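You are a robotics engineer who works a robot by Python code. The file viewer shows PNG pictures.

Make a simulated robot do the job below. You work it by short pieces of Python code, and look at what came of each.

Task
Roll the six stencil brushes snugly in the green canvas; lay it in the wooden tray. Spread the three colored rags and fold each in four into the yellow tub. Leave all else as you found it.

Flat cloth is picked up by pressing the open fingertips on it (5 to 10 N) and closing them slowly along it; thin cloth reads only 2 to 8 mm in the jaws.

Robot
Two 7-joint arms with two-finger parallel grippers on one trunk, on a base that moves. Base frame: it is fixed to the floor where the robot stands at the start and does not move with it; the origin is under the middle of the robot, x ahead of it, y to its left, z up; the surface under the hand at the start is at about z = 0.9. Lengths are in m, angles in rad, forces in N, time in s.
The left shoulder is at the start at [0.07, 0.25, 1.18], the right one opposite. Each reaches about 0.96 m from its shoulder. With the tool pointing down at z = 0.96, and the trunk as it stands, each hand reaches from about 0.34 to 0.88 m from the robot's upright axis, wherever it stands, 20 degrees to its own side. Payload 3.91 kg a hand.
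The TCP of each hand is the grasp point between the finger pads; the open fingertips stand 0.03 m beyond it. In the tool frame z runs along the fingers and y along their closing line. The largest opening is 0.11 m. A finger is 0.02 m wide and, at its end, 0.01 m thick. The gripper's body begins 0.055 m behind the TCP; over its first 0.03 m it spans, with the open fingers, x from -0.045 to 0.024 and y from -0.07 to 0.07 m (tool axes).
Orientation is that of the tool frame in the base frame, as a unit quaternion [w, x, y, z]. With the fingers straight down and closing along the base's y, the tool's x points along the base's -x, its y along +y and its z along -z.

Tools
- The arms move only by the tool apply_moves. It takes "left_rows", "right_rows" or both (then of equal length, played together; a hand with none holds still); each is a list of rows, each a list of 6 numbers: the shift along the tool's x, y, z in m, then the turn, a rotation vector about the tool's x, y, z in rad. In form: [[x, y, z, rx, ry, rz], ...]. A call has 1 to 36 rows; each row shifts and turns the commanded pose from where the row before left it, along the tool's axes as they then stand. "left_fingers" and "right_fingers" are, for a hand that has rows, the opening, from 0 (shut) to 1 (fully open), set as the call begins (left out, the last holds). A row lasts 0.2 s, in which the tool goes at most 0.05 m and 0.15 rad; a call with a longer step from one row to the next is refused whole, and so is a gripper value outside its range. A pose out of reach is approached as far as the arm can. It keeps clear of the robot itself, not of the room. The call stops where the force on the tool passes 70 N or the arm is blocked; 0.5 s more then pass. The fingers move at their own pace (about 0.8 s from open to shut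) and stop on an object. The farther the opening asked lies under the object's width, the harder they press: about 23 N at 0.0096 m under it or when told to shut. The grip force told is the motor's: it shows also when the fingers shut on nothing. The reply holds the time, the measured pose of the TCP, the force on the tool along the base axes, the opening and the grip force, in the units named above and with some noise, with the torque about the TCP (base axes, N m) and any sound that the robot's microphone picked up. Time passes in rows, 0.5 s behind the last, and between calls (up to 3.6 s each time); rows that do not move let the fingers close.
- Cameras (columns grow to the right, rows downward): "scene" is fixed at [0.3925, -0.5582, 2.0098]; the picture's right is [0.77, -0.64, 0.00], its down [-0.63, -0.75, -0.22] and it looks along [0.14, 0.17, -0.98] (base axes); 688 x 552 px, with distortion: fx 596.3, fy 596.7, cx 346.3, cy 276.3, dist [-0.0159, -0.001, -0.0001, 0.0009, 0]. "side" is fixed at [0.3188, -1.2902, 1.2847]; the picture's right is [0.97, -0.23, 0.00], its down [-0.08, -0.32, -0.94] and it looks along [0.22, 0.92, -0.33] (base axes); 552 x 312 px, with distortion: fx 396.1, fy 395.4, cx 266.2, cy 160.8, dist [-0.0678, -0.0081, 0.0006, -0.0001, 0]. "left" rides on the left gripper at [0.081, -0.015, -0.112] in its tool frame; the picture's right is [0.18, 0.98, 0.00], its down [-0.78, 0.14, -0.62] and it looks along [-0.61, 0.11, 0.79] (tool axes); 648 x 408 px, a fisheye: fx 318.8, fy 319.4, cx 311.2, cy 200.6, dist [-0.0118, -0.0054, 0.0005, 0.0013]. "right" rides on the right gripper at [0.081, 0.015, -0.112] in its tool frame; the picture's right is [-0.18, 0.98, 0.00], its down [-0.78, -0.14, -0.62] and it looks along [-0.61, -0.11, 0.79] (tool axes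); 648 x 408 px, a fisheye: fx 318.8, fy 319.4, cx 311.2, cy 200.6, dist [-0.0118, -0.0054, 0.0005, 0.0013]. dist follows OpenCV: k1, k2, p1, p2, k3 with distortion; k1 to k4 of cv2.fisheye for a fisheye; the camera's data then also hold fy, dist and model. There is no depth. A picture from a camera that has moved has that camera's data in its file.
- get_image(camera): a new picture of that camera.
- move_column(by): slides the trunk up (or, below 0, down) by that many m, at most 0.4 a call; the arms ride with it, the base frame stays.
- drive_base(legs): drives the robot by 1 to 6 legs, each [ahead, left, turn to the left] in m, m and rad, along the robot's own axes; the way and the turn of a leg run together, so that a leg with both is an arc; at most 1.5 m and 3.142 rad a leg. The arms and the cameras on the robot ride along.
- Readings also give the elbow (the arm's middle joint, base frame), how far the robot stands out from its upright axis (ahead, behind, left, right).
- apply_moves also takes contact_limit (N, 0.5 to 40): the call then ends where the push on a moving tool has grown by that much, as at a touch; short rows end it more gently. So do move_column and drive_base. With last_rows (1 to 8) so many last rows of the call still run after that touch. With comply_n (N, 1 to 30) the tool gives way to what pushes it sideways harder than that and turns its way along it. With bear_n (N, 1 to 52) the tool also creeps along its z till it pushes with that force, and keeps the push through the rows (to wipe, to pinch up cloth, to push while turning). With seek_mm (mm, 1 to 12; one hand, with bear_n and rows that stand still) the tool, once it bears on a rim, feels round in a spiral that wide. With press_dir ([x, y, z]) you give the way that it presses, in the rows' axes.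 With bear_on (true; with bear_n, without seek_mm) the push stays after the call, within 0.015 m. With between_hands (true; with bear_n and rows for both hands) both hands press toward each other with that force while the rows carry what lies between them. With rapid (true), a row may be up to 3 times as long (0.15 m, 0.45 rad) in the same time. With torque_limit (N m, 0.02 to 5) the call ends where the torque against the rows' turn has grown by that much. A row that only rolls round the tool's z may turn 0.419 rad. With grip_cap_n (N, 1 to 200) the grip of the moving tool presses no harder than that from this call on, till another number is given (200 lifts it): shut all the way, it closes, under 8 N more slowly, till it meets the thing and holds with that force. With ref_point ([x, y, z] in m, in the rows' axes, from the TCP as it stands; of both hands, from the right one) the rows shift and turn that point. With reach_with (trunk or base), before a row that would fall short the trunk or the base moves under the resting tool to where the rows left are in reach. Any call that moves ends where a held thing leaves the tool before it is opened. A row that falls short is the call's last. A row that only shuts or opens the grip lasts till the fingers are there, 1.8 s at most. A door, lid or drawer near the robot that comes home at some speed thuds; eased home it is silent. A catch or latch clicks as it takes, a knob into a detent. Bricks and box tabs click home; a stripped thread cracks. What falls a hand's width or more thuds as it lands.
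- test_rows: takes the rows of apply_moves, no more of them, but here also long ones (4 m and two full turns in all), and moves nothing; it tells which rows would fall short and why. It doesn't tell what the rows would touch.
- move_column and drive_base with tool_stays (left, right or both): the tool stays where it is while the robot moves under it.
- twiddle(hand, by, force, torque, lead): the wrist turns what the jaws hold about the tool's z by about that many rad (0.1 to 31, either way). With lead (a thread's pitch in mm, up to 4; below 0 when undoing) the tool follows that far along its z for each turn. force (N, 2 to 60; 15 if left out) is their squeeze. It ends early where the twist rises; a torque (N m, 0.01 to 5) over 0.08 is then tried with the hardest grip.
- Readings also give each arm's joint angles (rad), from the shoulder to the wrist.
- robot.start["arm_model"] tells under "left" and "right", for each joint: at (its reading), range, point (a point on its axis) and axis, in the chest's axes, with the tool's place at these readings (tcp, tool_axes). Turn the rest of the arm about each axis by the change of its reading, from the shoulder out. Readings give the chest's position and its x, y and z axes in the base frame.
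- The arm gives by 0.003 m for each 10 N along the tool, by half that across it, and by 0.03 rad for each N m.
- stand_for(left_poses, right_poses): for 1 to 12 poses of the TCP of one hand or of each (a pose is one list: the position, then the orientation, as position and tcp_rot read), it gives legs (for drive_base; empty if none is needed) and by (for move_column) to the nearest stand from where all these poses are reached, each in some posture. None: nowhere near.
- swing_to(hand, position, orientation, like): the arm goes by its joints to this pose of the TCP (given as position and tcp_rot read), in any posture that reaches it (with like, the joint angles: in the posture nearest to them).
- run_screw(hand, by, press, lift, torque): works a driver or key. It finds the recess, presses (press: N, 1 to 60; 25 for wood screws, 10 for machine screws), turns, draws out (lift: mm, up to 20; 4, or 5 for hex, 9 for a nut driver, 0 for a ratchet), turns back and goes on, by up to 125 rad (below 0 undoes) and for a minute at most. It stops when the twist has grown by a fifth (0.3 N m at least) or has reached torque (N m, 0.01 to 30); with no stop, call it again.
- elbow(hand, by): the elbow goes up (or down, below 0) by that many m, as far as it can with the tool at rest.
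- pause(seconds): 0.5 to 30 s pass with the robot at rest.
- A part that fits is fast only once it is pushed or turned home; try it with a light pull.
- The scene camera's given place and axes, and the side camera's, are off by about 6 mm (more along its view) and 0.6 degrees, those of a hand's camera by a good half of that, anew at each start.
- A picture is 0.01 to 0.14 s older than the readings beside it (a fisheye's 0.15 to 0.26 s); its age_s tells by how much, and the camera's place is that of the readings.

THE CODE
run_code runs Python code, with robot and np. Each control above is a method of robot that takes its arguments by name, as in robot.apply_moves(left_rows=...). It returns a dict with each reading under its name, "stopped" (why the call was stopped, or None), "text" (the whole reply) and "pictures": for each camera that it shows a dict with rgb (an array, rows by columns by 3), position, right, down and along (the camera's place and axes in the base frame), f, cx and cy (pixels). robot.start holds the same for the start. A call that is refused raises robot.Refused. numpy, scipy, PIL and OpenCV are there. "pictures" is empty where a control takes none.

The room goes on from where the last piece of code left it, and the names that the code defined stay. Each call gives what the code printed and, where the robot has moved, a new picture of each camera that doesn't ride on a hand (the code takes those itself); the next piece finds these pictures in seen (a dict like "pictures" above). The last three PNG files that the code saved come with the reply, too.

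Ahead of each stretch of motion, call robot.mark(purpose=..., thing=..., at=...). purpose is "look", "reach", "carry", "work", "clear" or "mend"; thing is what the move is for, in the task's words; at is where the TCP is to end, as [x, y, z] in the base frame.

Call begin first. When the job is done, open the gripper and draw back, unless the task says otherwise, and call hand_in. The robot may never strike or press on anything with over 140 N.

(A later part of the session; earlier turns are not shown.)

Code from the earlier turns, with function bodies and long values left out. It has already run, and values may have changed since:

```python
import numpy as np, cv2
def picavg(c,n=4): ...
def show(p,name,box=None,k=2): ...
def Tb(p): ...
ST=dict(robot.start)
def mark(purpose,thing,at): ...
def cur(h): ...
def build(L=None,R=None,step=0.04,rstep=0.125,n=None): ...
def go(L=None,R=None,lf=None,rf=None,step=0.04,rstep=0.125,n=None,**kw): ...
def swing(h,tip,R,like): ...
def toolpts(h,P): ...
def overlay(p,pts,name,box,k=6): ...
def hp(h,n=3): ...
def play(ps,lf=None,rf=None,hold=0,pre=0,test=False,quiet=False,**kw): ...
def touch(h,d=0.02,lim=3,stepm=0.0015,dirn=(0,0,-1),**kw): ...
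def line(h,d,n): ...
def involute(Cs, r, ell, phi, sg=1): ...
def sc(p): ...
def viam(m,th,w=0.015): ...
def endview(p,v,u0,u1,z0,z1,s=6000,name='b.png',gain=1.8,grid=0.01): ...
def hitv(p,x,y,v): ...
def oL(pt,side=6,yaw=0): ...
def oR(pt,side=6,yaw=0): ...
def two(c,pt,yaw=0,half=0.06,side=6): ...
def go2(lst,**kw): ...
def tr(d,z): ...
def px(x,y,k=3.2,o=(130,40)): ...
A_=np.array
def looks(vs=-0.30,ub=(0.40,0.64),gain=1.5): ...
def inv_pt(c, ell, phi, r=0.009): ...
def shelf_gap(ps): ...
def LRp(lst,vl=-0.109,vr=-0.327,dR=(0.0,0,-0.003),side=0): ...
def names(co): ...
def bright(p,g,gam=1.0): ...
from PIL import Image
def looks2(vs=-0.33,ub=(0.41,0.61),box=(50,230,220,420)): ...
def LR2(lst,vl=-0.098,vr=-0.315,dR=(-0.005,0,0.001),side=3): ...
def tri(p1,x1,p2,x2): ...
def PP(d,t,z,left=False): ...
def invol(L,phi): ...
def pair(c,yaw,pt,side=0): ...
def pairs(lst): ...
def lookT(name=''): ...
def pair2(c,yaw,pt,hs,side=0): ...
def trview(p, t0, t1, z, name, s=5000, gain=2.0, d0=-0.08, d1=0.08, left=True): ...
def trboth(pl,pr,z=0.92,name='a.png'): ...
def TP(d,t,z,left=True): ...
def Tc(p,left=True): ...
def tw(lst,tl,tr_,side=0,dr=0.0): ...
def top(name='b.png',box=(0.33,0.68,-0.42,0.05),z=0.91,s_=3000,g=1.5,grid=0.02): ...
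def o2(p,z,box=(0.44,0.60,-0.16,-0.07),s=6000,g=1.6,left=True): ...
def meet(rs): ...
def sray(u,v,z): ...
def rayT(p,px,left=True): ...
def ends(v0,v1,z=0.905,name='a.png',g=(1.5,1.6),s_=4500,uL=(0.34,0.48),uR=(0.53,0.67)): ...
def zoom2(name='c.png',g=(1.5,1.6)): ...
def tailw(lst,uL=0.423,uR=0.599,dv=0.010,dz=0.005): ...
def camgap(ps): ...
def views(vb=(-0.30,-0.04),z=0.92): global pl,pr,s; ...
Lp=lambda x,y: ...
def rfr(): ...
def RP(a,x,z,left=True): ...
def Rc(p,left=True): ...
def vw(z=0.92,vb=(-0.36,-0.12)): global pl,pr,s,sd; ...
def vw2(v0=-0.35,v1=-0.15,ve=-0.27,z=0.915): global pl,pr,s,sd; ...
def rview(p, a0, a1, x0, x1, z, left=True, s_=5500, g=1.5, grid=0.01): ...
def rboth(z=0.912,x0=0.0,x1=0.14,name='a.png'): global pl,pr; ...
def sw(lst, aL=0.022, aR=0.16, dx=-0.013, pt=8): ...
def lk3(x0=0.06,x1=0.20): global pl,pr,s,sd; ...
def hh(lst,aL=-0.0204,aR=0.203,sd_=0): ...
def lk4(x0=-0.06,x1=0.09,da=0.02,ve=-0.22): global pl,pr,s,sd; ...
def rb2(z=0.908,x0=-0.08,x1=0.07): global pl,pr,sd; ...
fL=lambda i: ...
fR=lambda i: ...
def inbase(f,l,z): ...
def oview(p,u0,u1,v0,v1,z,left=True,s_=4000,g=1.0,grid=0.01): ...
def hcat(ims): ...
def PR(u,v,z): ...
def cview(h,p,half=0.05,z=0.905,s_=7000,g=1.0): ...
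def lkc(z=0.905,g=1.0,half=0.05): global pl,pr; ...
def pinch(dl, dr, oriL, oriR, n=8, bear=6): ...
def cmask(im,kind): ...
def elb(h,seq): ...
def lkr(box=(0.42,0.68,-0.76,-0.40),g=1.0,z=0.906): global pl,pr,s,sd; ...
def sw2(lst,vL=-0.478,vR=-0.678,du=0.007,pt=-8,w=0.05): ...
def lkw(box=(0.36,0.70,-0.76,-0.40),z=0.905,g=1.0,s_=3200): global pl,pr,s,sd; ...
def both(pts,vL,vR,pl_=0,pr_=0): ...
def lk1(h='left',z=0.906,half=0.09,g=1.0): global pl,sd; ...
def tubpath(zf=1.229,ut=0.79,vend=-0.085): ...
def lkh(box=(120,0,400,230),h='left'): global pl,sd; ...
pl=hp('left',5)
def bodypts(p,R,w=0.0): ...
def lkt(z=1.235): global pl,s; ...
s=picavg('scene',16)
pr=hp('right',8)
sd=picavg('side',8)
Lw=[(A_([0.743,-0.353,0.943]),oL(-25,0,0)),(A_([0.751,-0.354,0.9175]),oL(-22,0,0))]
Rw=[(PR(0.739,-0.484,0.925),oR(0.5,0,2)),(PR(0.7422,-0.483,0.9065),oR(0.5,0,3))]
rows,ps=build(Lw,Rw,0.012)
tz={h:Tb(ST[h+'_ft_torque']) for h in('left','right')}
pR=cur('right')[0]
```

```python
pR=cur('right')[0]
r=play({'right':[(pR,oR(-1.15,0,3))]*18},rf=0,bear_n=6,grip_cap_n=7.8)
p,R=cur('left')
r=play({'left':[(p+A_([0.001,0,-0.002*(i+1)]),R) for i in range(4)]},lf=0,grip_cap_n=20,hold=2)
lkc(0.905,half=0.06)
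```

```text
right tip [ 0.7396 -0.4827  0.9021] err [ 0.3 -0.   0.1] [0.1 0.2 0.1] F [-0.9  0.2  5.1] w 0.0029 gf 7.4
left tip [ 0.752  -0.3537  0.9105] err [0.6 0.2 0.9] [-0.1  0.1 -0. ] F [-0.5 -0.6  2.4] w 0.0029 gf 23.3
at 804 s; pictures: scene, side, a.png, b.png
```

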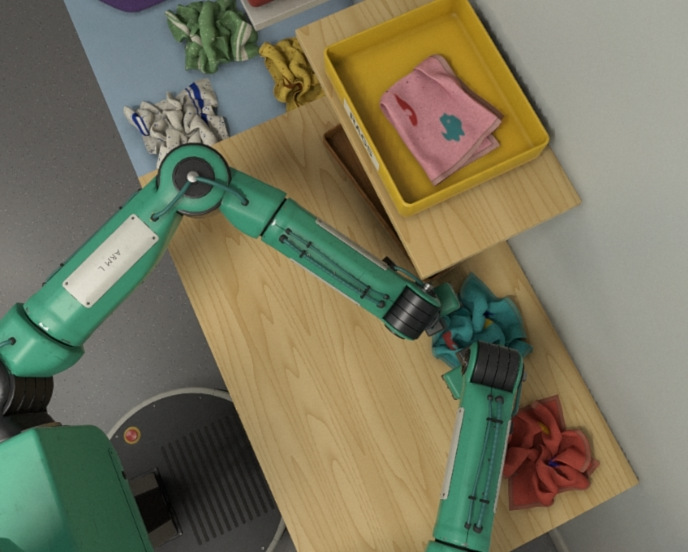

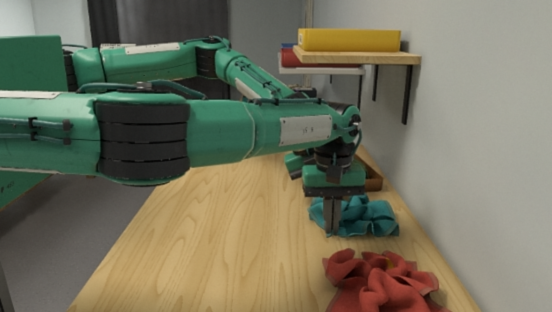

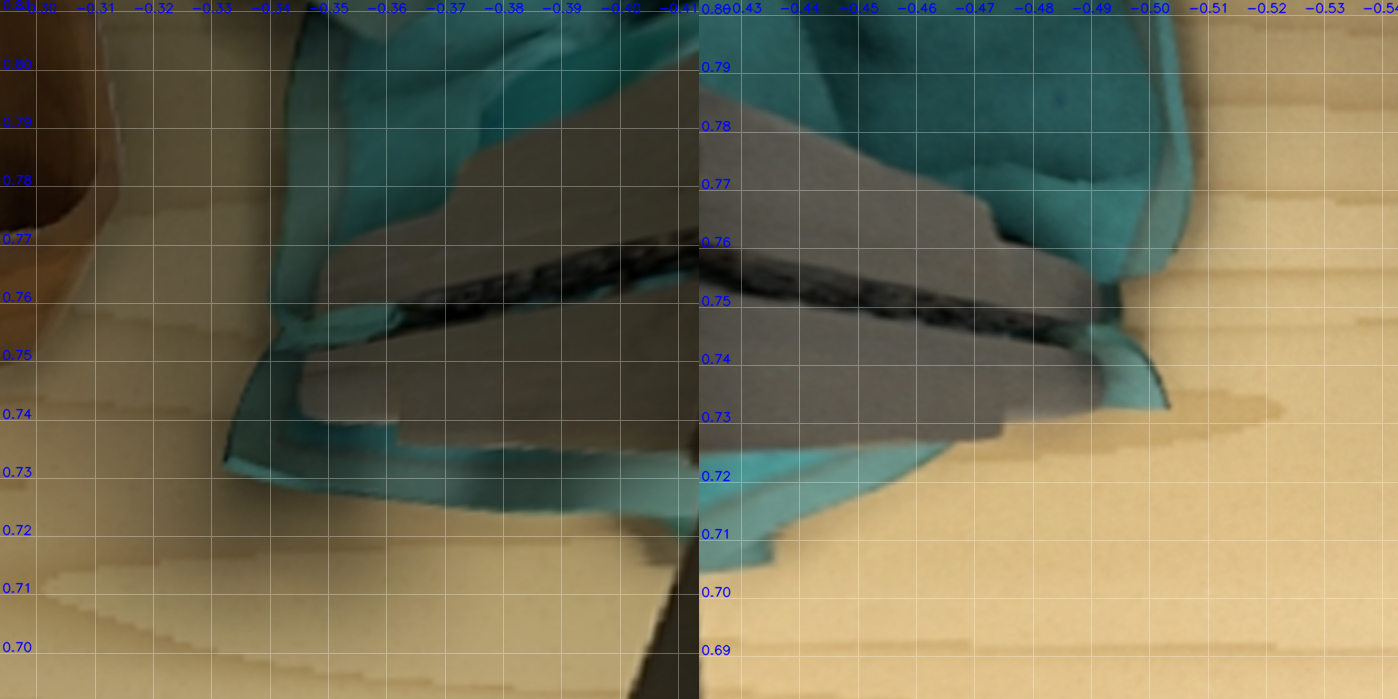

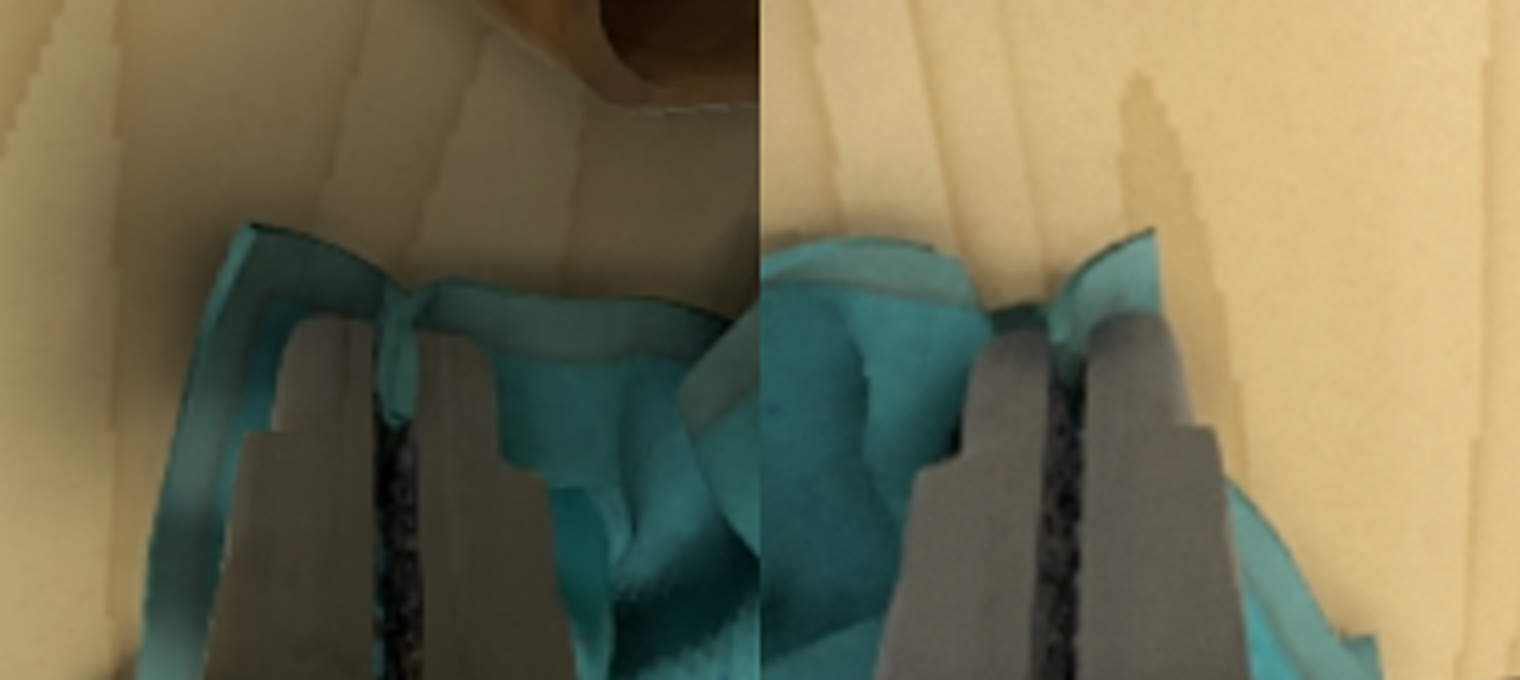

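```python
mark('work','teal rag',[0.625,-0.45,1.16])
Lw=[(A_([0.70,-0.358,0.935]),oL(-22,0,0)),(A_([0.605,-0.39,1.0]),oL(-12,0,0)),(A_([0.625,-0.455,1.125]),oL(0,0,0))]
Rw=[(PR(0.69,-0.505,0.94),oR(-1,0,2)),(PR(0.595,-0.575,1.02),oR(0,0,0)),(PR(0.625,-0.665,1.165),oR(0,0,0))]
rows,ps=build(Lw,Rw,0.022); print(shelf_gap(ps['left']),camgap(ps['left']))
print([round(float(np.linalg.norm(a[0]-b[0])),3) for a,b in zip(ps['left'],ps['right'])])
play(ps,lf=0,rf=0,grip_cap_n=200,hold=3)
def lkg():
    global sd,pl,pr,s
    sd=picavg('side',6); show(bright(sd,1.2,0.9),'c.png',(80,60,400,312),4)
    pl=hp('left',4);pr=hp('right',4)
    Image.fromarray(cv2.resize(np.hstack([bright(pl,1,0.9)['rgb'][0:260,160:480],bright(pr,1,0.9)['rgb'][0:260,160:480]]),None,fx=2.4,fy=2.4,interpolation=cv2.INTER_CUBIC)).save('a.png')
lkg()
```

```text
[0.093 0.092 0.093 0.096 0.099 0.106 0.114 0.122 0.127 0.127 0.122 0.117
 0.114 0.112 0.113 0.117 0.123 0.131 0.135] [0.155 0.148 0.141 0.135 0.129 0.126 0.125 0.125 0.123 0.118 0.108 0.098
 0.089 0.08  0.073 0.066 0.061 0.061 0.062]
[0.133, 0.139, 0.144, 0.151, 0.157, 0.164, 0.17, 0.175, 0.181, 0.186, 0.191, 0.196, 0.199, 0.203, 0.206, 0.209, 0.211, 0.213, 0.213]
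left tip [ 0.6251 -0.4536  1.1239] err [ 0.1  1.4 -1.1] [ 0.  -0.2 -0.4] F [-0.2 -0.3  0.6] w 0.0027 gf 22.6
right tip [ 0.6228 -0.6643  1.16  ] err [ 0.8  0.7 -2. ] [-0.2 -0.   0.3] F [-0.4  0.6  0.6] w 0.0026 gf 22.9
at 809 s; pictures: scene, side, c.png, a.png
```

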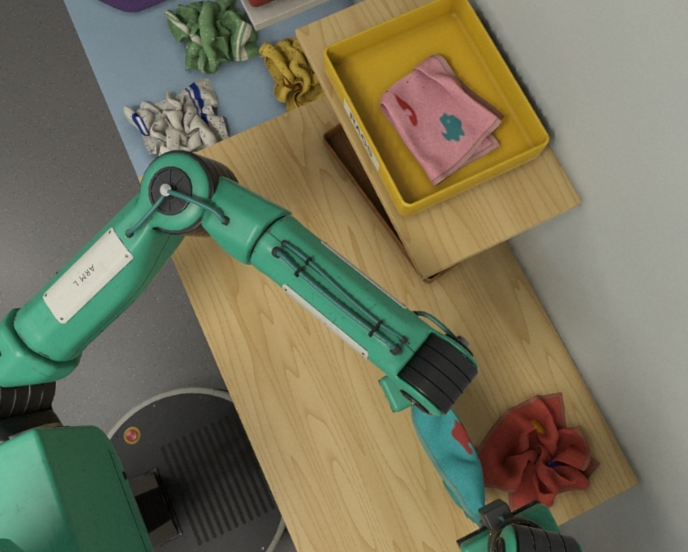

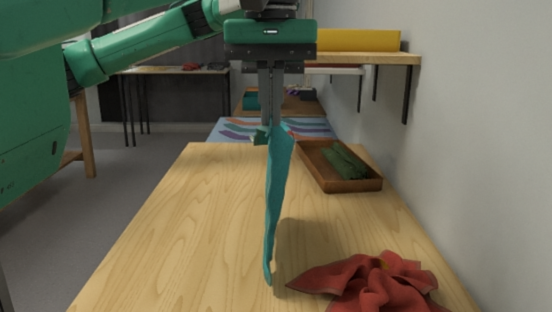

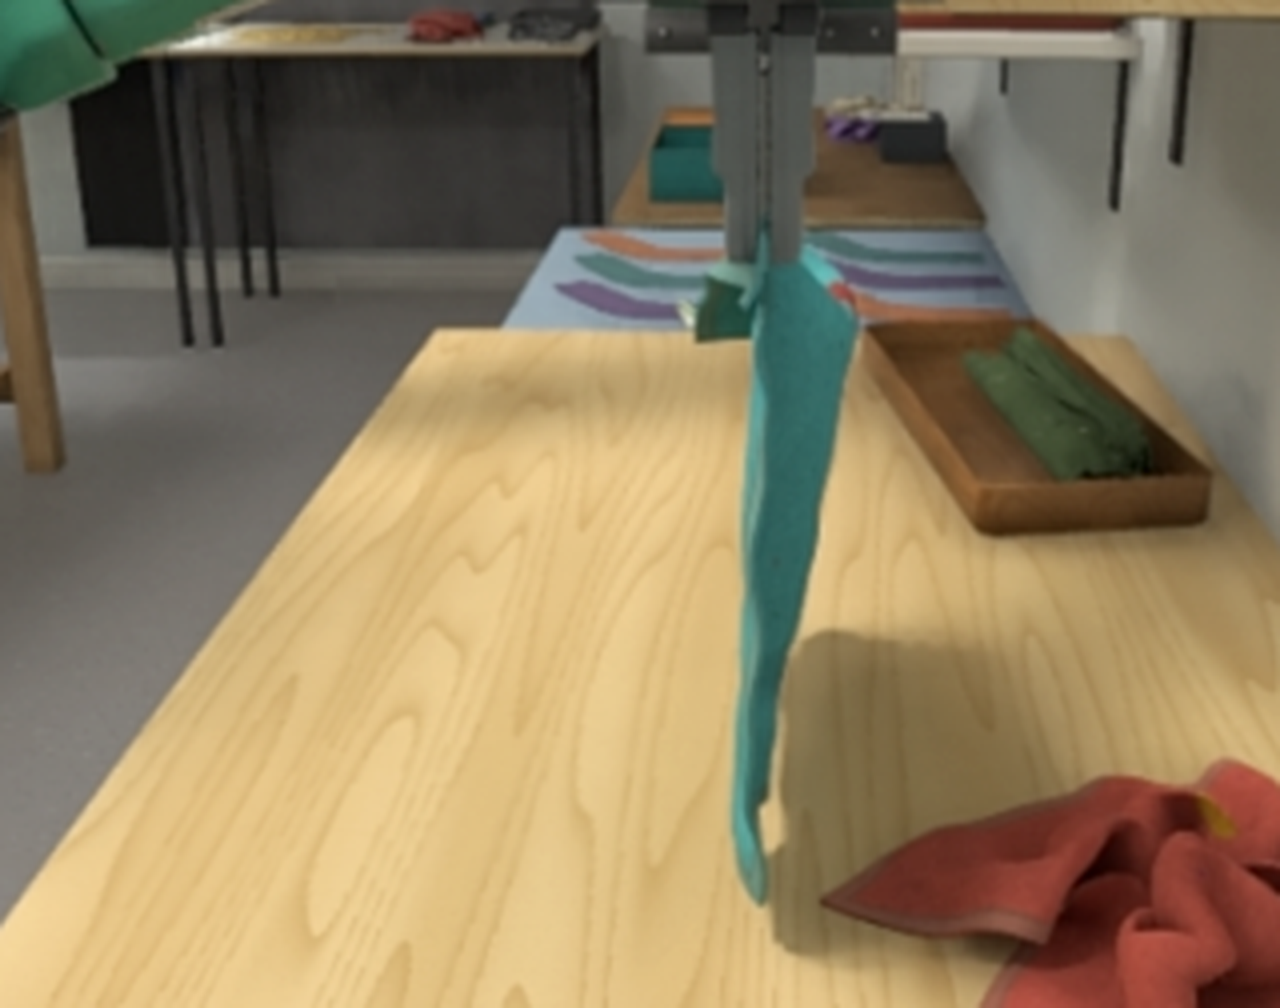

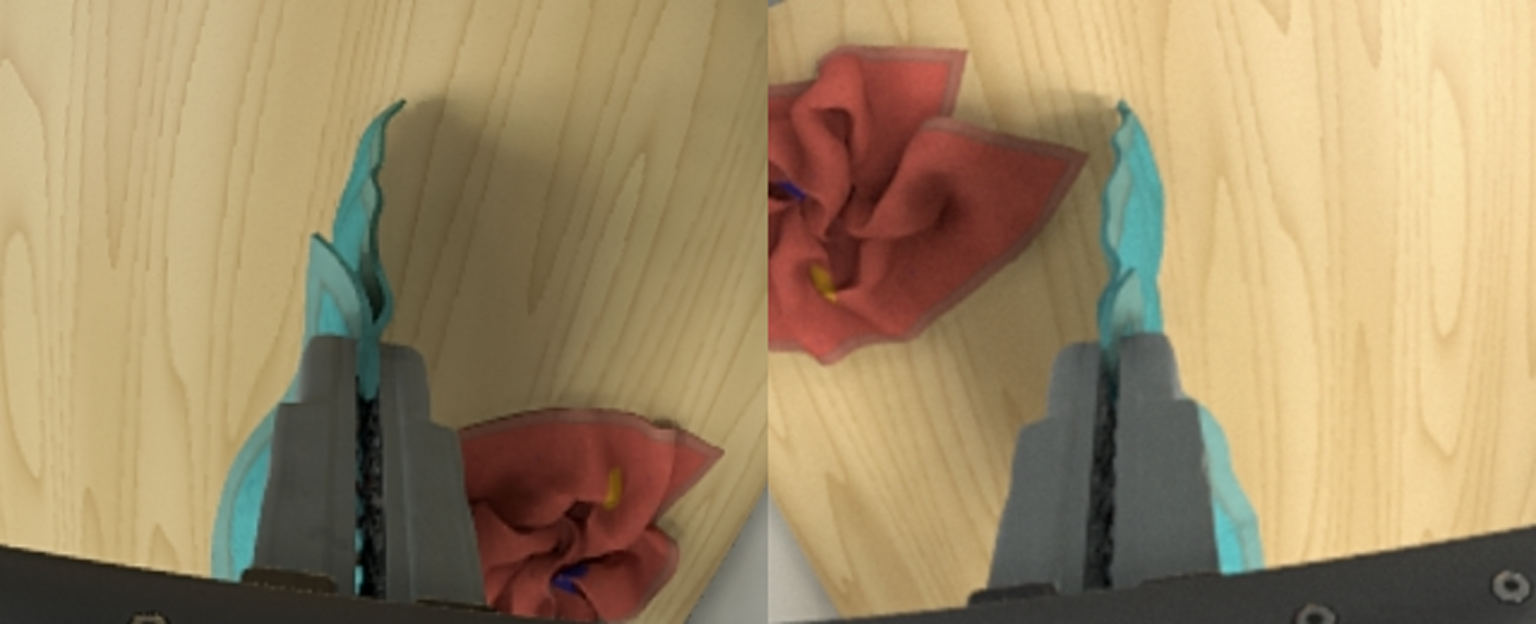

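```python
mark('work','teal rag',[0.455,-0.435,0.95])
Lw=[(A_([0.622,-0.44,1.105]),oL(0,0,0)),(A_([0.585,-0.435,1.065]),oL(0,0,0)),(A_([0.50,-0.432,0.985]),oL(0,0,0))]
Rw=[(PR(0.622,-0.665,1.145),oR(0,0,0)),(PR(0.58,-0.663,1.10),oR(0,0,0)),(PR(0.48,-0.661,1.015),oR(0,0,0))]
go(L=Lw,R=Rw,step=0.016,hold=2)
lkw((0.36,0.72,-0.74,-0.38),s_=2800)
```

```text
left tip [ 0.499  -0.4329  0.9861] err [-1.  -0.9  1.1] [-0.1  0.2  0.2] F [-0.1 -0.4  0.6] w 0.0027 gf 23.9
right tip [ 0.4768 -0.6607  1.0123] err [-0.2  0.3  0.3] [-0.2  0.1 -0.2] F [-0.1  0.4  0.8] w 0.0026 gf 22.7
at 812 s; pictures: scene, side, a.png, b.png, c.png
```

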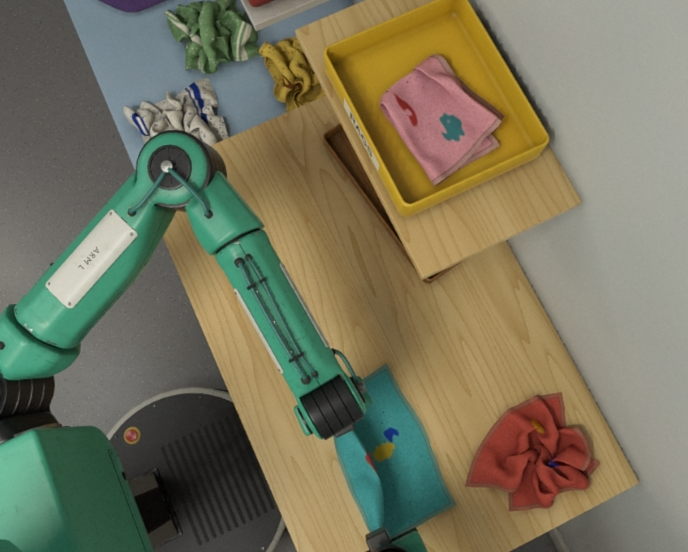

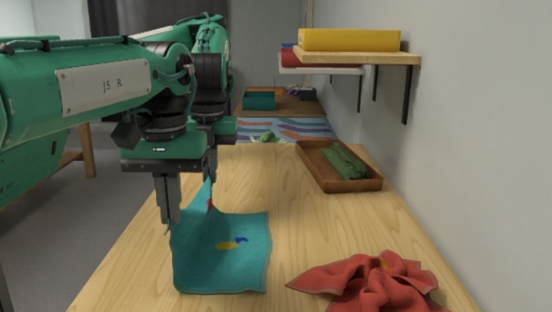

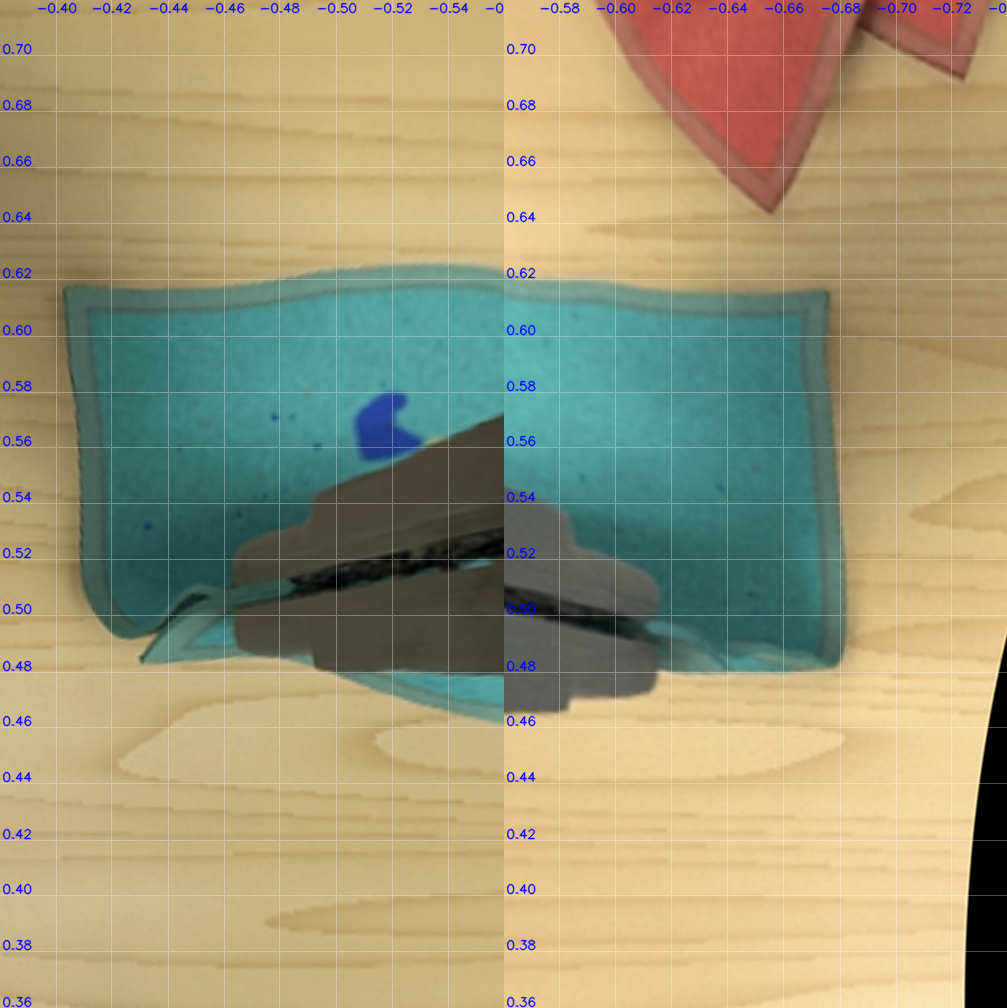

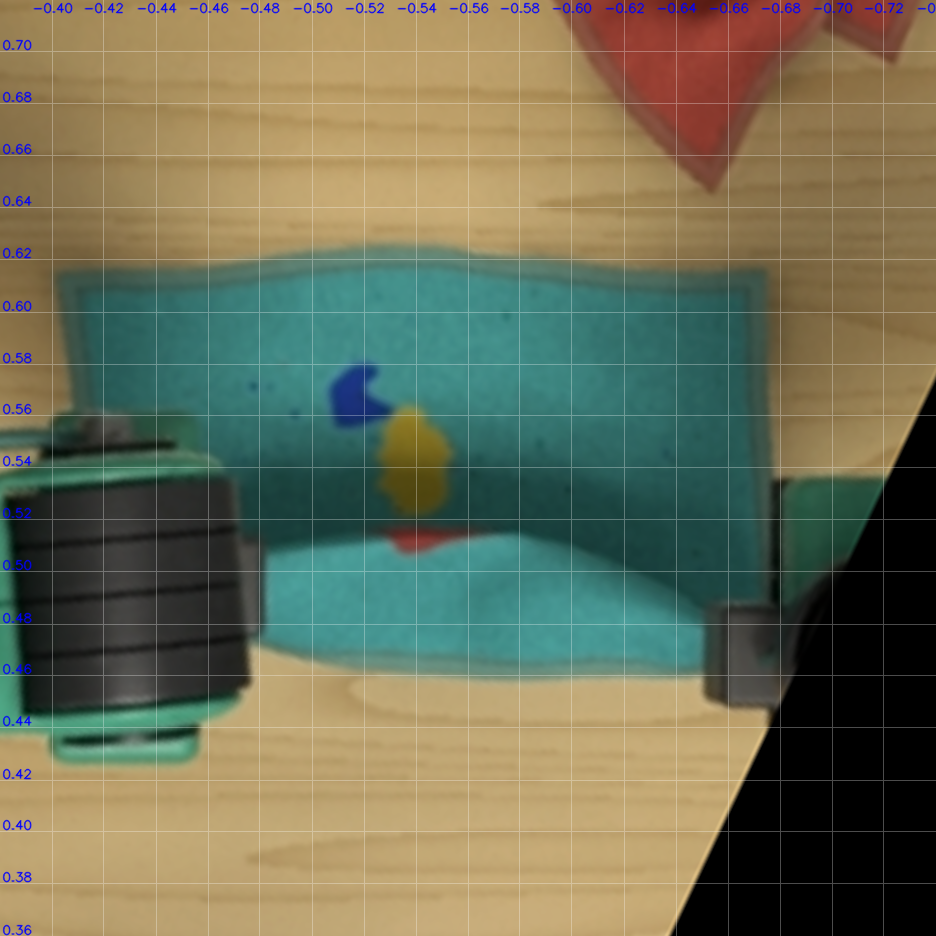

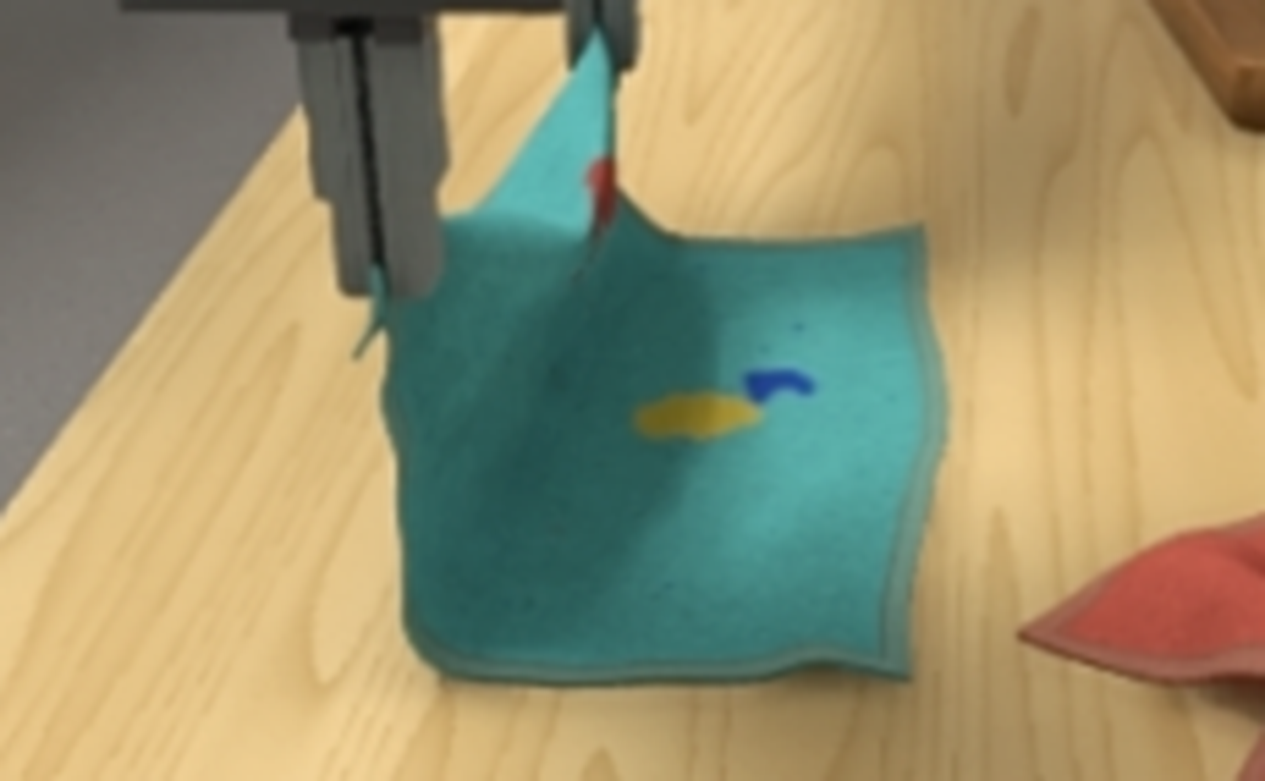

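```python
Lw=[(A_([0.465,-0.430,0.955]),oL(10,0,0)),(A_([0.440,-0.429,0.925]),oL(14,0,0)),(A_([0.431,-0.429,0.911]),oL(6,0,0))]
Rw=[(PR(0.435,-0.662,0.965),oR(10,0,0)),(PR(0.403,-0.662,0.925),oR(13,0,0)),(PR(0.395,-0.662,0.911),oR(6,0,0))]
elb('left',Lw);elb('right',Rw)
go(L=Lw,R=Rw,step=0.014,hold=1)
lkw((0.31,0.66,-0.74,-0.38),s_=2800)
```

```text
left [ 1.75  0.41 -1.78  1.92  1.85 -1.41 -0.11] 0.0 elb [ 0.45 -0.07  1.24] wr [ 0.5  -0.43  1.17] dcam 1.12
left [ 1.69  0.41 -1.8   1.95  1.86 -1.38 -0.1 ] 0.0 elb [ 0.46 -0.07  1.21] wr [ 0.49 -0.43  1.14] dcam 1.12
left [ 1.71  0.41 -1.84  2.05  1.69 -1.32  0.03] 0.0 elb [ 0.46 -0.07  1.22] wr [ 0.45 -0.43  1.13] dcam 1.12
right [ 1.69  0.9  -1.7   2.18  1.78 -1.55 -0.3 ] 0.0 elb [ 0.34 -1.01  1.2 ] wr [ 0.47 -0.66  1.18] dcam 0.34
right [ 1.62  0.91 -1.75  2.24  1.73 -1.5  -0.26] 0.0 elb [ 0.34 -1.01  1.19] wr [ 0.45 -0.66  1.14] dcam 0.34
right [ 1.61  0.93 -1.77  2.34  1.57 -1.45 -0.18] 0.0 elb [ 0.33 -1.02  1.18] wr [ 0.42 -0.66  1.13] dcam 0.35
left tip [ 0.431  -0.4288  0.9117] err [0.  0.2 0.7] [-0.2  0.3  0.1] F [-0.1 -0.8  2.2] w 0.0027 gf 23.3
right tip [ 0.3928 -0.6619  0.9074] err [ 0.8  0.1 -0.6] [0.3 0.  0.1] F [-0.6  0.4  0.7] w 0.0026 gf 24.0
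at 816 s; pictures: scene, side, a.png, b.png, c.png
```

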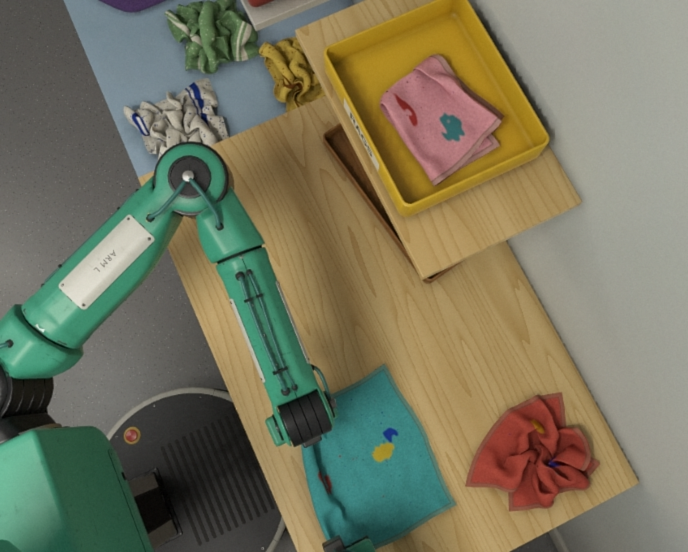

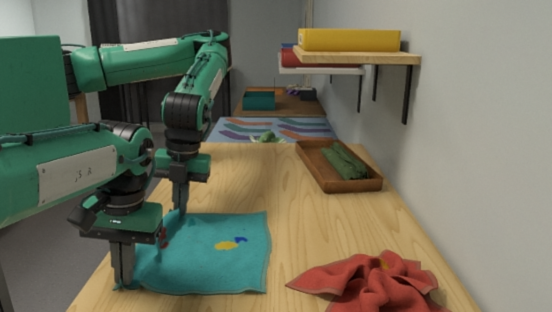

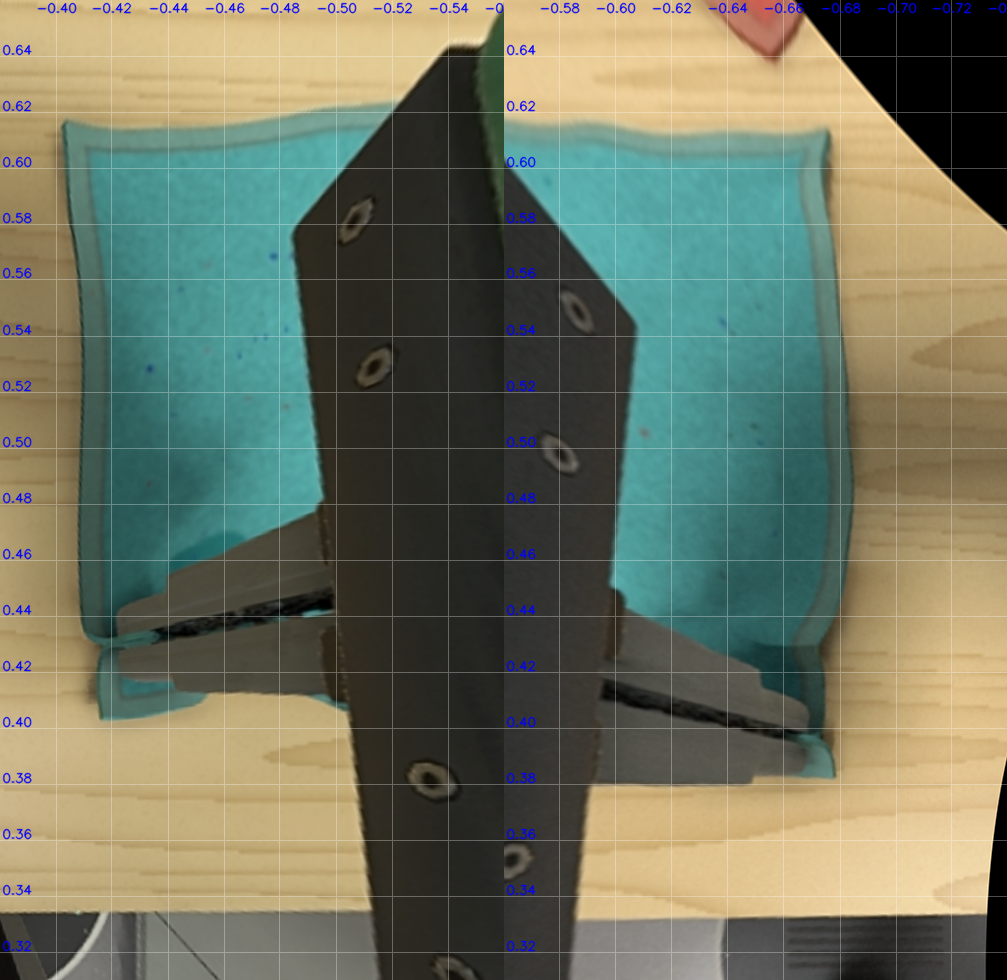

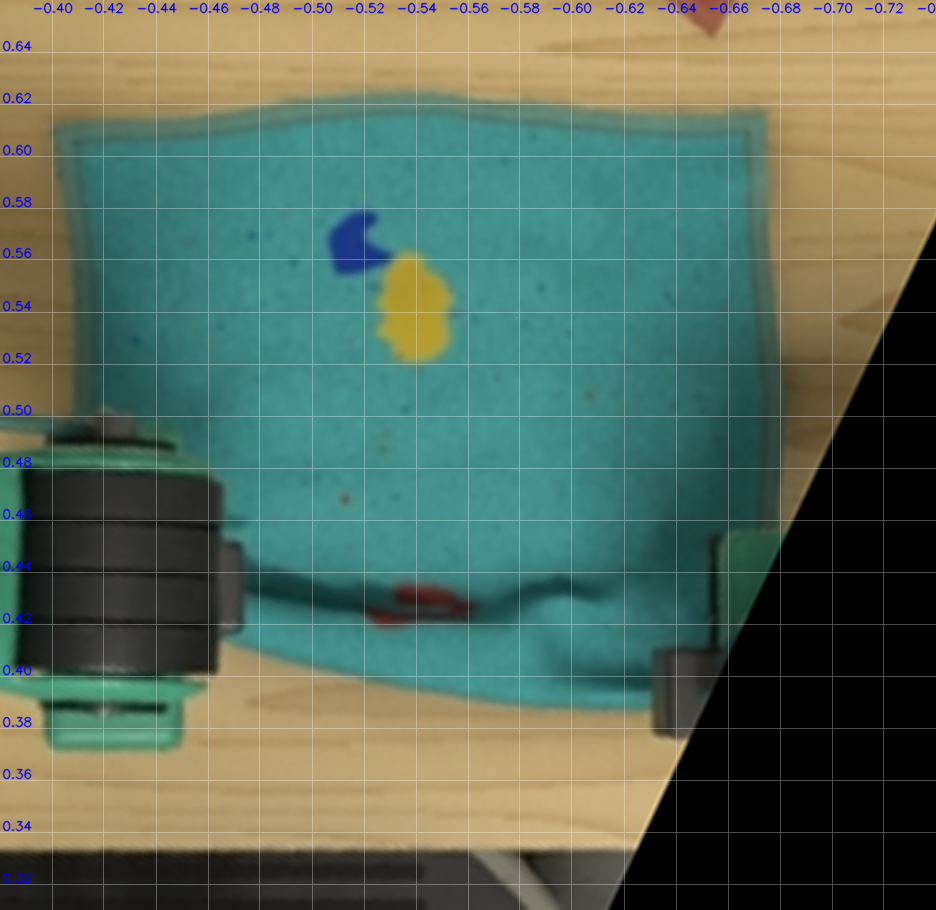

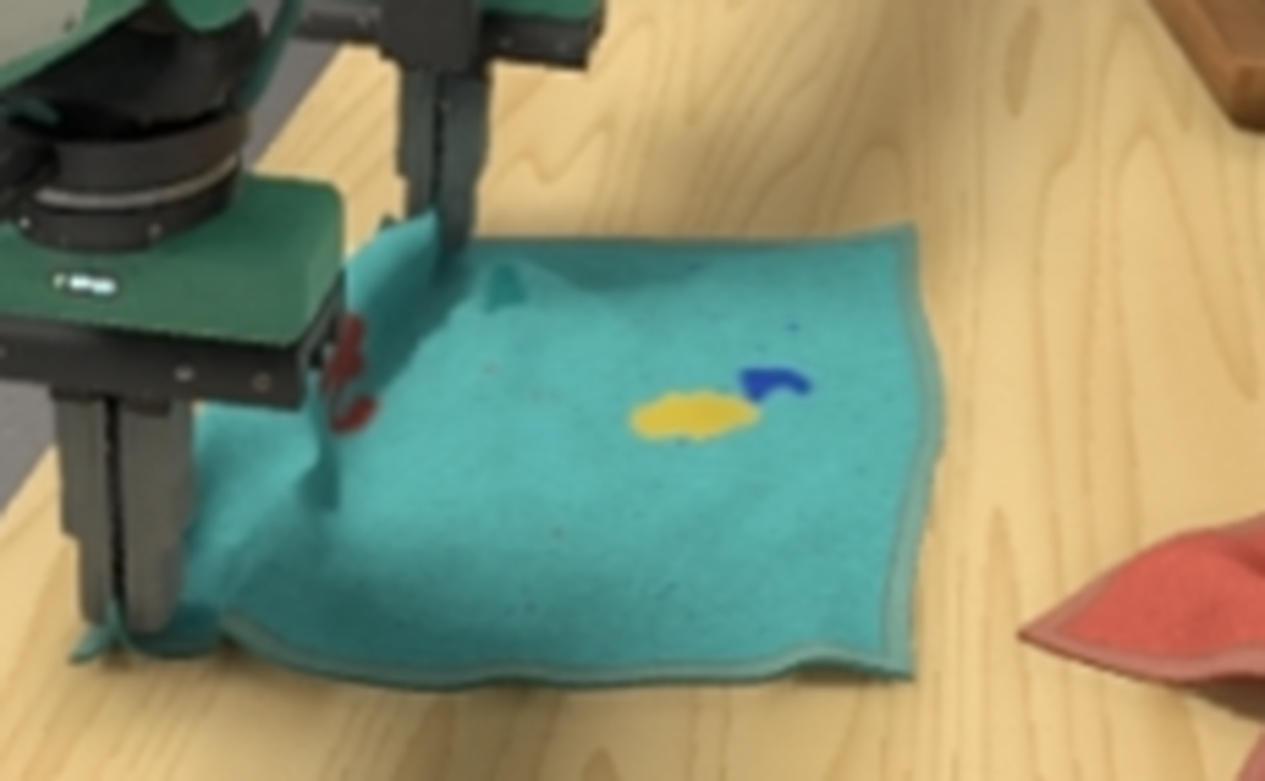

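```python
tz={h:Tb(ST[h+'_ft_torque']) for h in('left','right')}
go(L=[(A_([0.429,-0.428,0.9058]),oL(-0.8,0,0))],R=[(PR(0.393,-0.663,0.9058),oR(-0.3,0,0))],n=2)
r=play({h:[cur(h)]*2 for h in('left','right')},bear_n=5)
ps={'left':line('left',[-0.015,0.001,0],2),'right':line('right',[-0.012,-0.001,0],2)}
r=play(ps,lf=0.032,rf=0.024,bear_n=5)
for h in('left','right'): print(h,(Tb(ST[h+'_ft_torque'])).round(3),tz[h].round(3))
lkc(0.904,half=0.07)
```

```text
left tip [ 0.4289 -0.4284  0.9078] err [-0.1 -0.4  2. ] [ 0.3 -0.1 -0.2] F [-0.7 -1.2  7.7] w 0.0029 gf 22.9
right tip [ 0.3891 -0.6632  0.903 ] err [-0.9 -0.2  0.2] [ 0.1 -0.1 -0. ] F [-0.2  0.1  0.7] w 0.0026 gf 23.2
left tip [ 0.4289 -0.4283  0.9079] err [-0.   0.1  0.1] [-0.   0.2  0. ] F [-0.5 -1.4  5.4] w 0.0029 gf 22.8
right tip [ 0.3887 -0.6636  0.9019] err [-0.4 -0.4 -1.1] [0. 0. 0.] F [-0.4  0.7  4.5] w 0.0026 gf 22.8
left tip [ 0.4135 -0.4266  0.9063] err [-0.4  0.7 -1.6] [ 0.  -0.2 -0. ] F [-0.2 -0.4  0.7] w 0.0318 gf 0.1
right tip [ 0.3772 -0.6643  0.902 ] err [0.5 0.3 0.1] [0. 0. 0.] F [0.5 0.9 3.2] w 0.0234 gf 0.0
left [ 0.047 -0.06   0.   ] [ 0.027 -0.024  0.   ]
right [-0.056 -0.025 -0.02 ] [-0.031 -0.122 -0.01 ]
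at 818 s; pictures: scene, side, a.png, b.png
```

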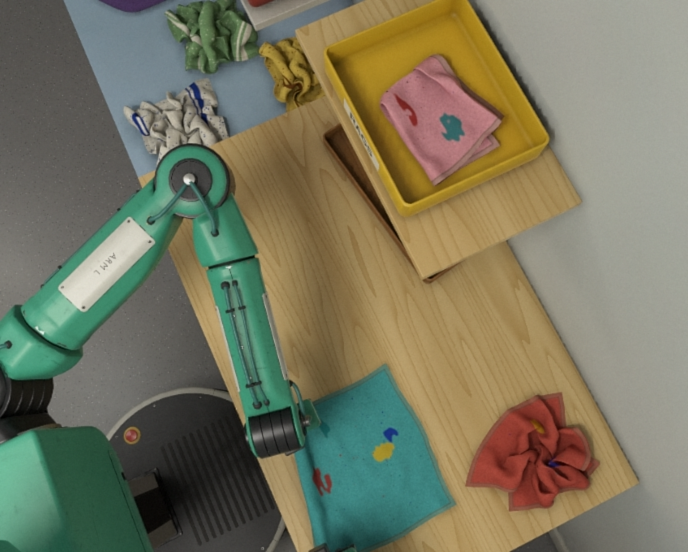

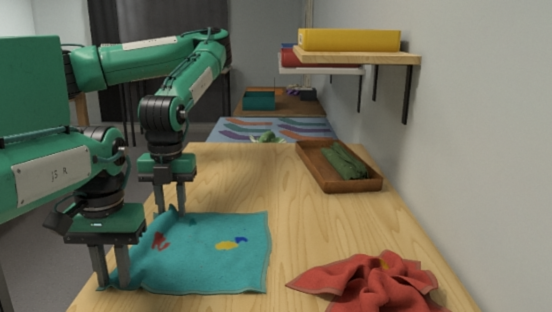

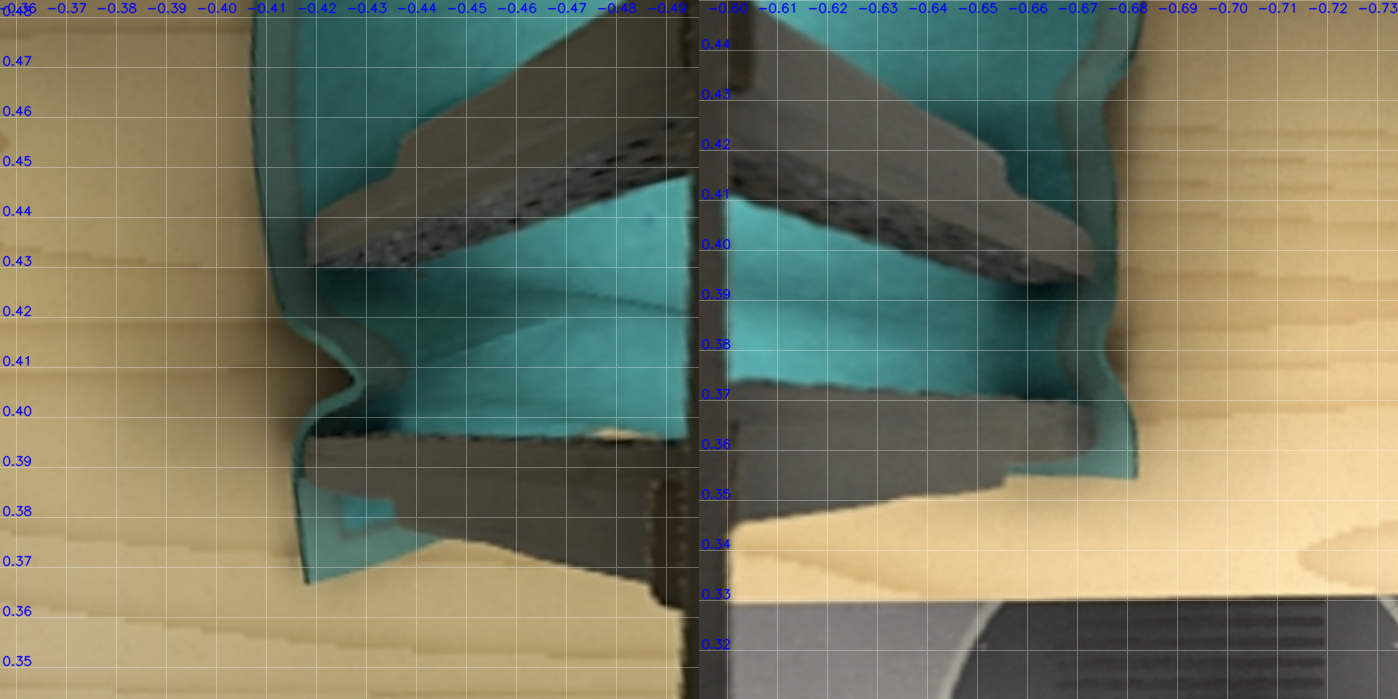

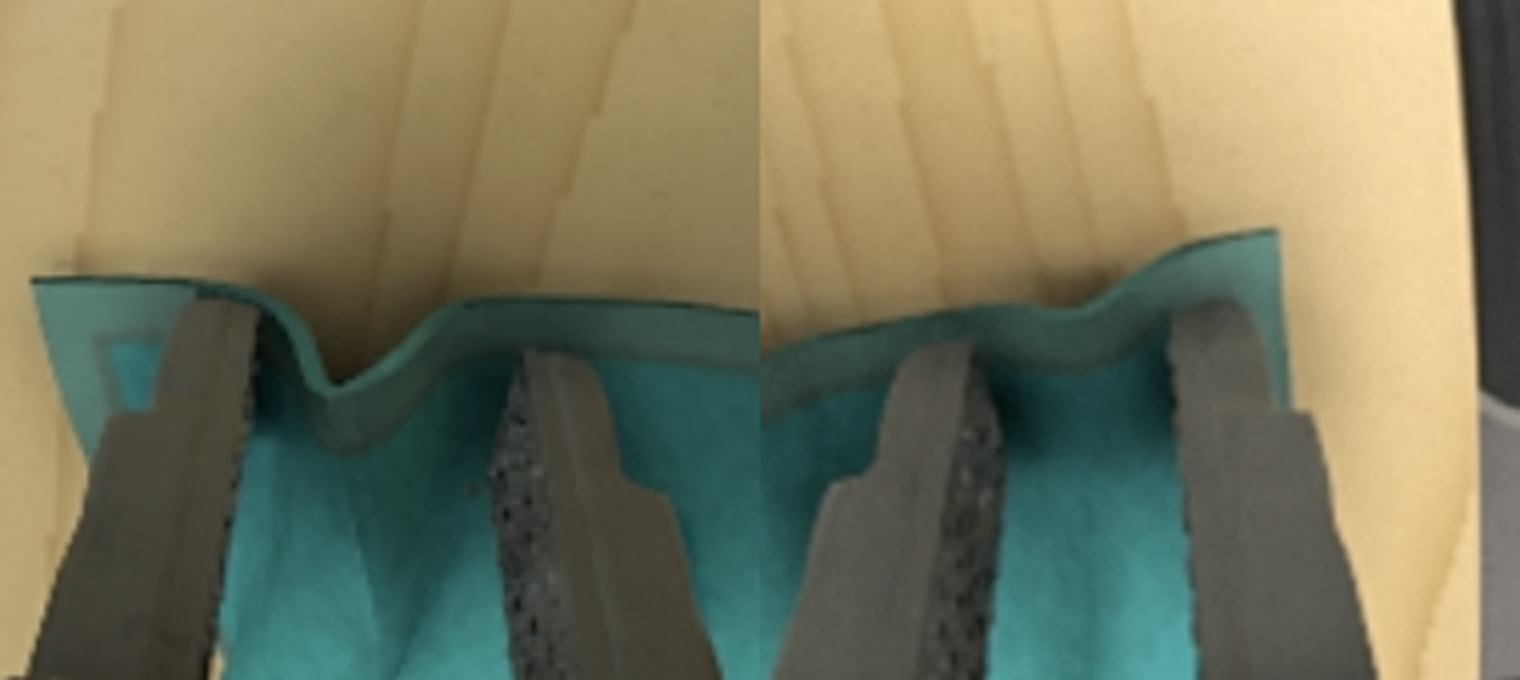

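```python
r=play({'left':line('left',[0,0,-0.0012],1)*2,'right':[cur('right')]*2},bear_n=5)
ps={'left':line('left',[-0.016,0.001,0],2),'right':line('right',[-0.011,-0.001,0],2)}
r=play(ps,lf=0.060,rf=0.038,bear_n=5)
lkw((0.31,0.66,-0.74,-0.38),s_=2800)
```

```text
left tip [ 0.4138 -0.4271  0.9039] err [ 0.3 -0.4 -1.2] [-0.   0.2  0. ] F [0.1 0.  5.6] w 0.0317 gf 0.0
right tip [ 0.3773 -0.6642  0.9018] err [ 0.1  0.1 -0.2] [-0.1  0.1 -0. ] F [0.2 0.6 5.6] w 0.0234 gf 0.0
left tip [ 0.3985 -0.4255  0.9042] err [0.7 0.5 0.3] [-0.1 -0.2 -0. ] F [1.  0.8 5.7] w 0.0594 gf 0.1
right tip [ 0.3668 -0.6648  0.9019] err [0.5 0.4 0.1] [0.1 0.1 0. ] F [ 1.3 -0.1  6.6] w 0.0381 gf 0.0
at 820 s; pictures: scene, side, a.png, b.png, c.png
```

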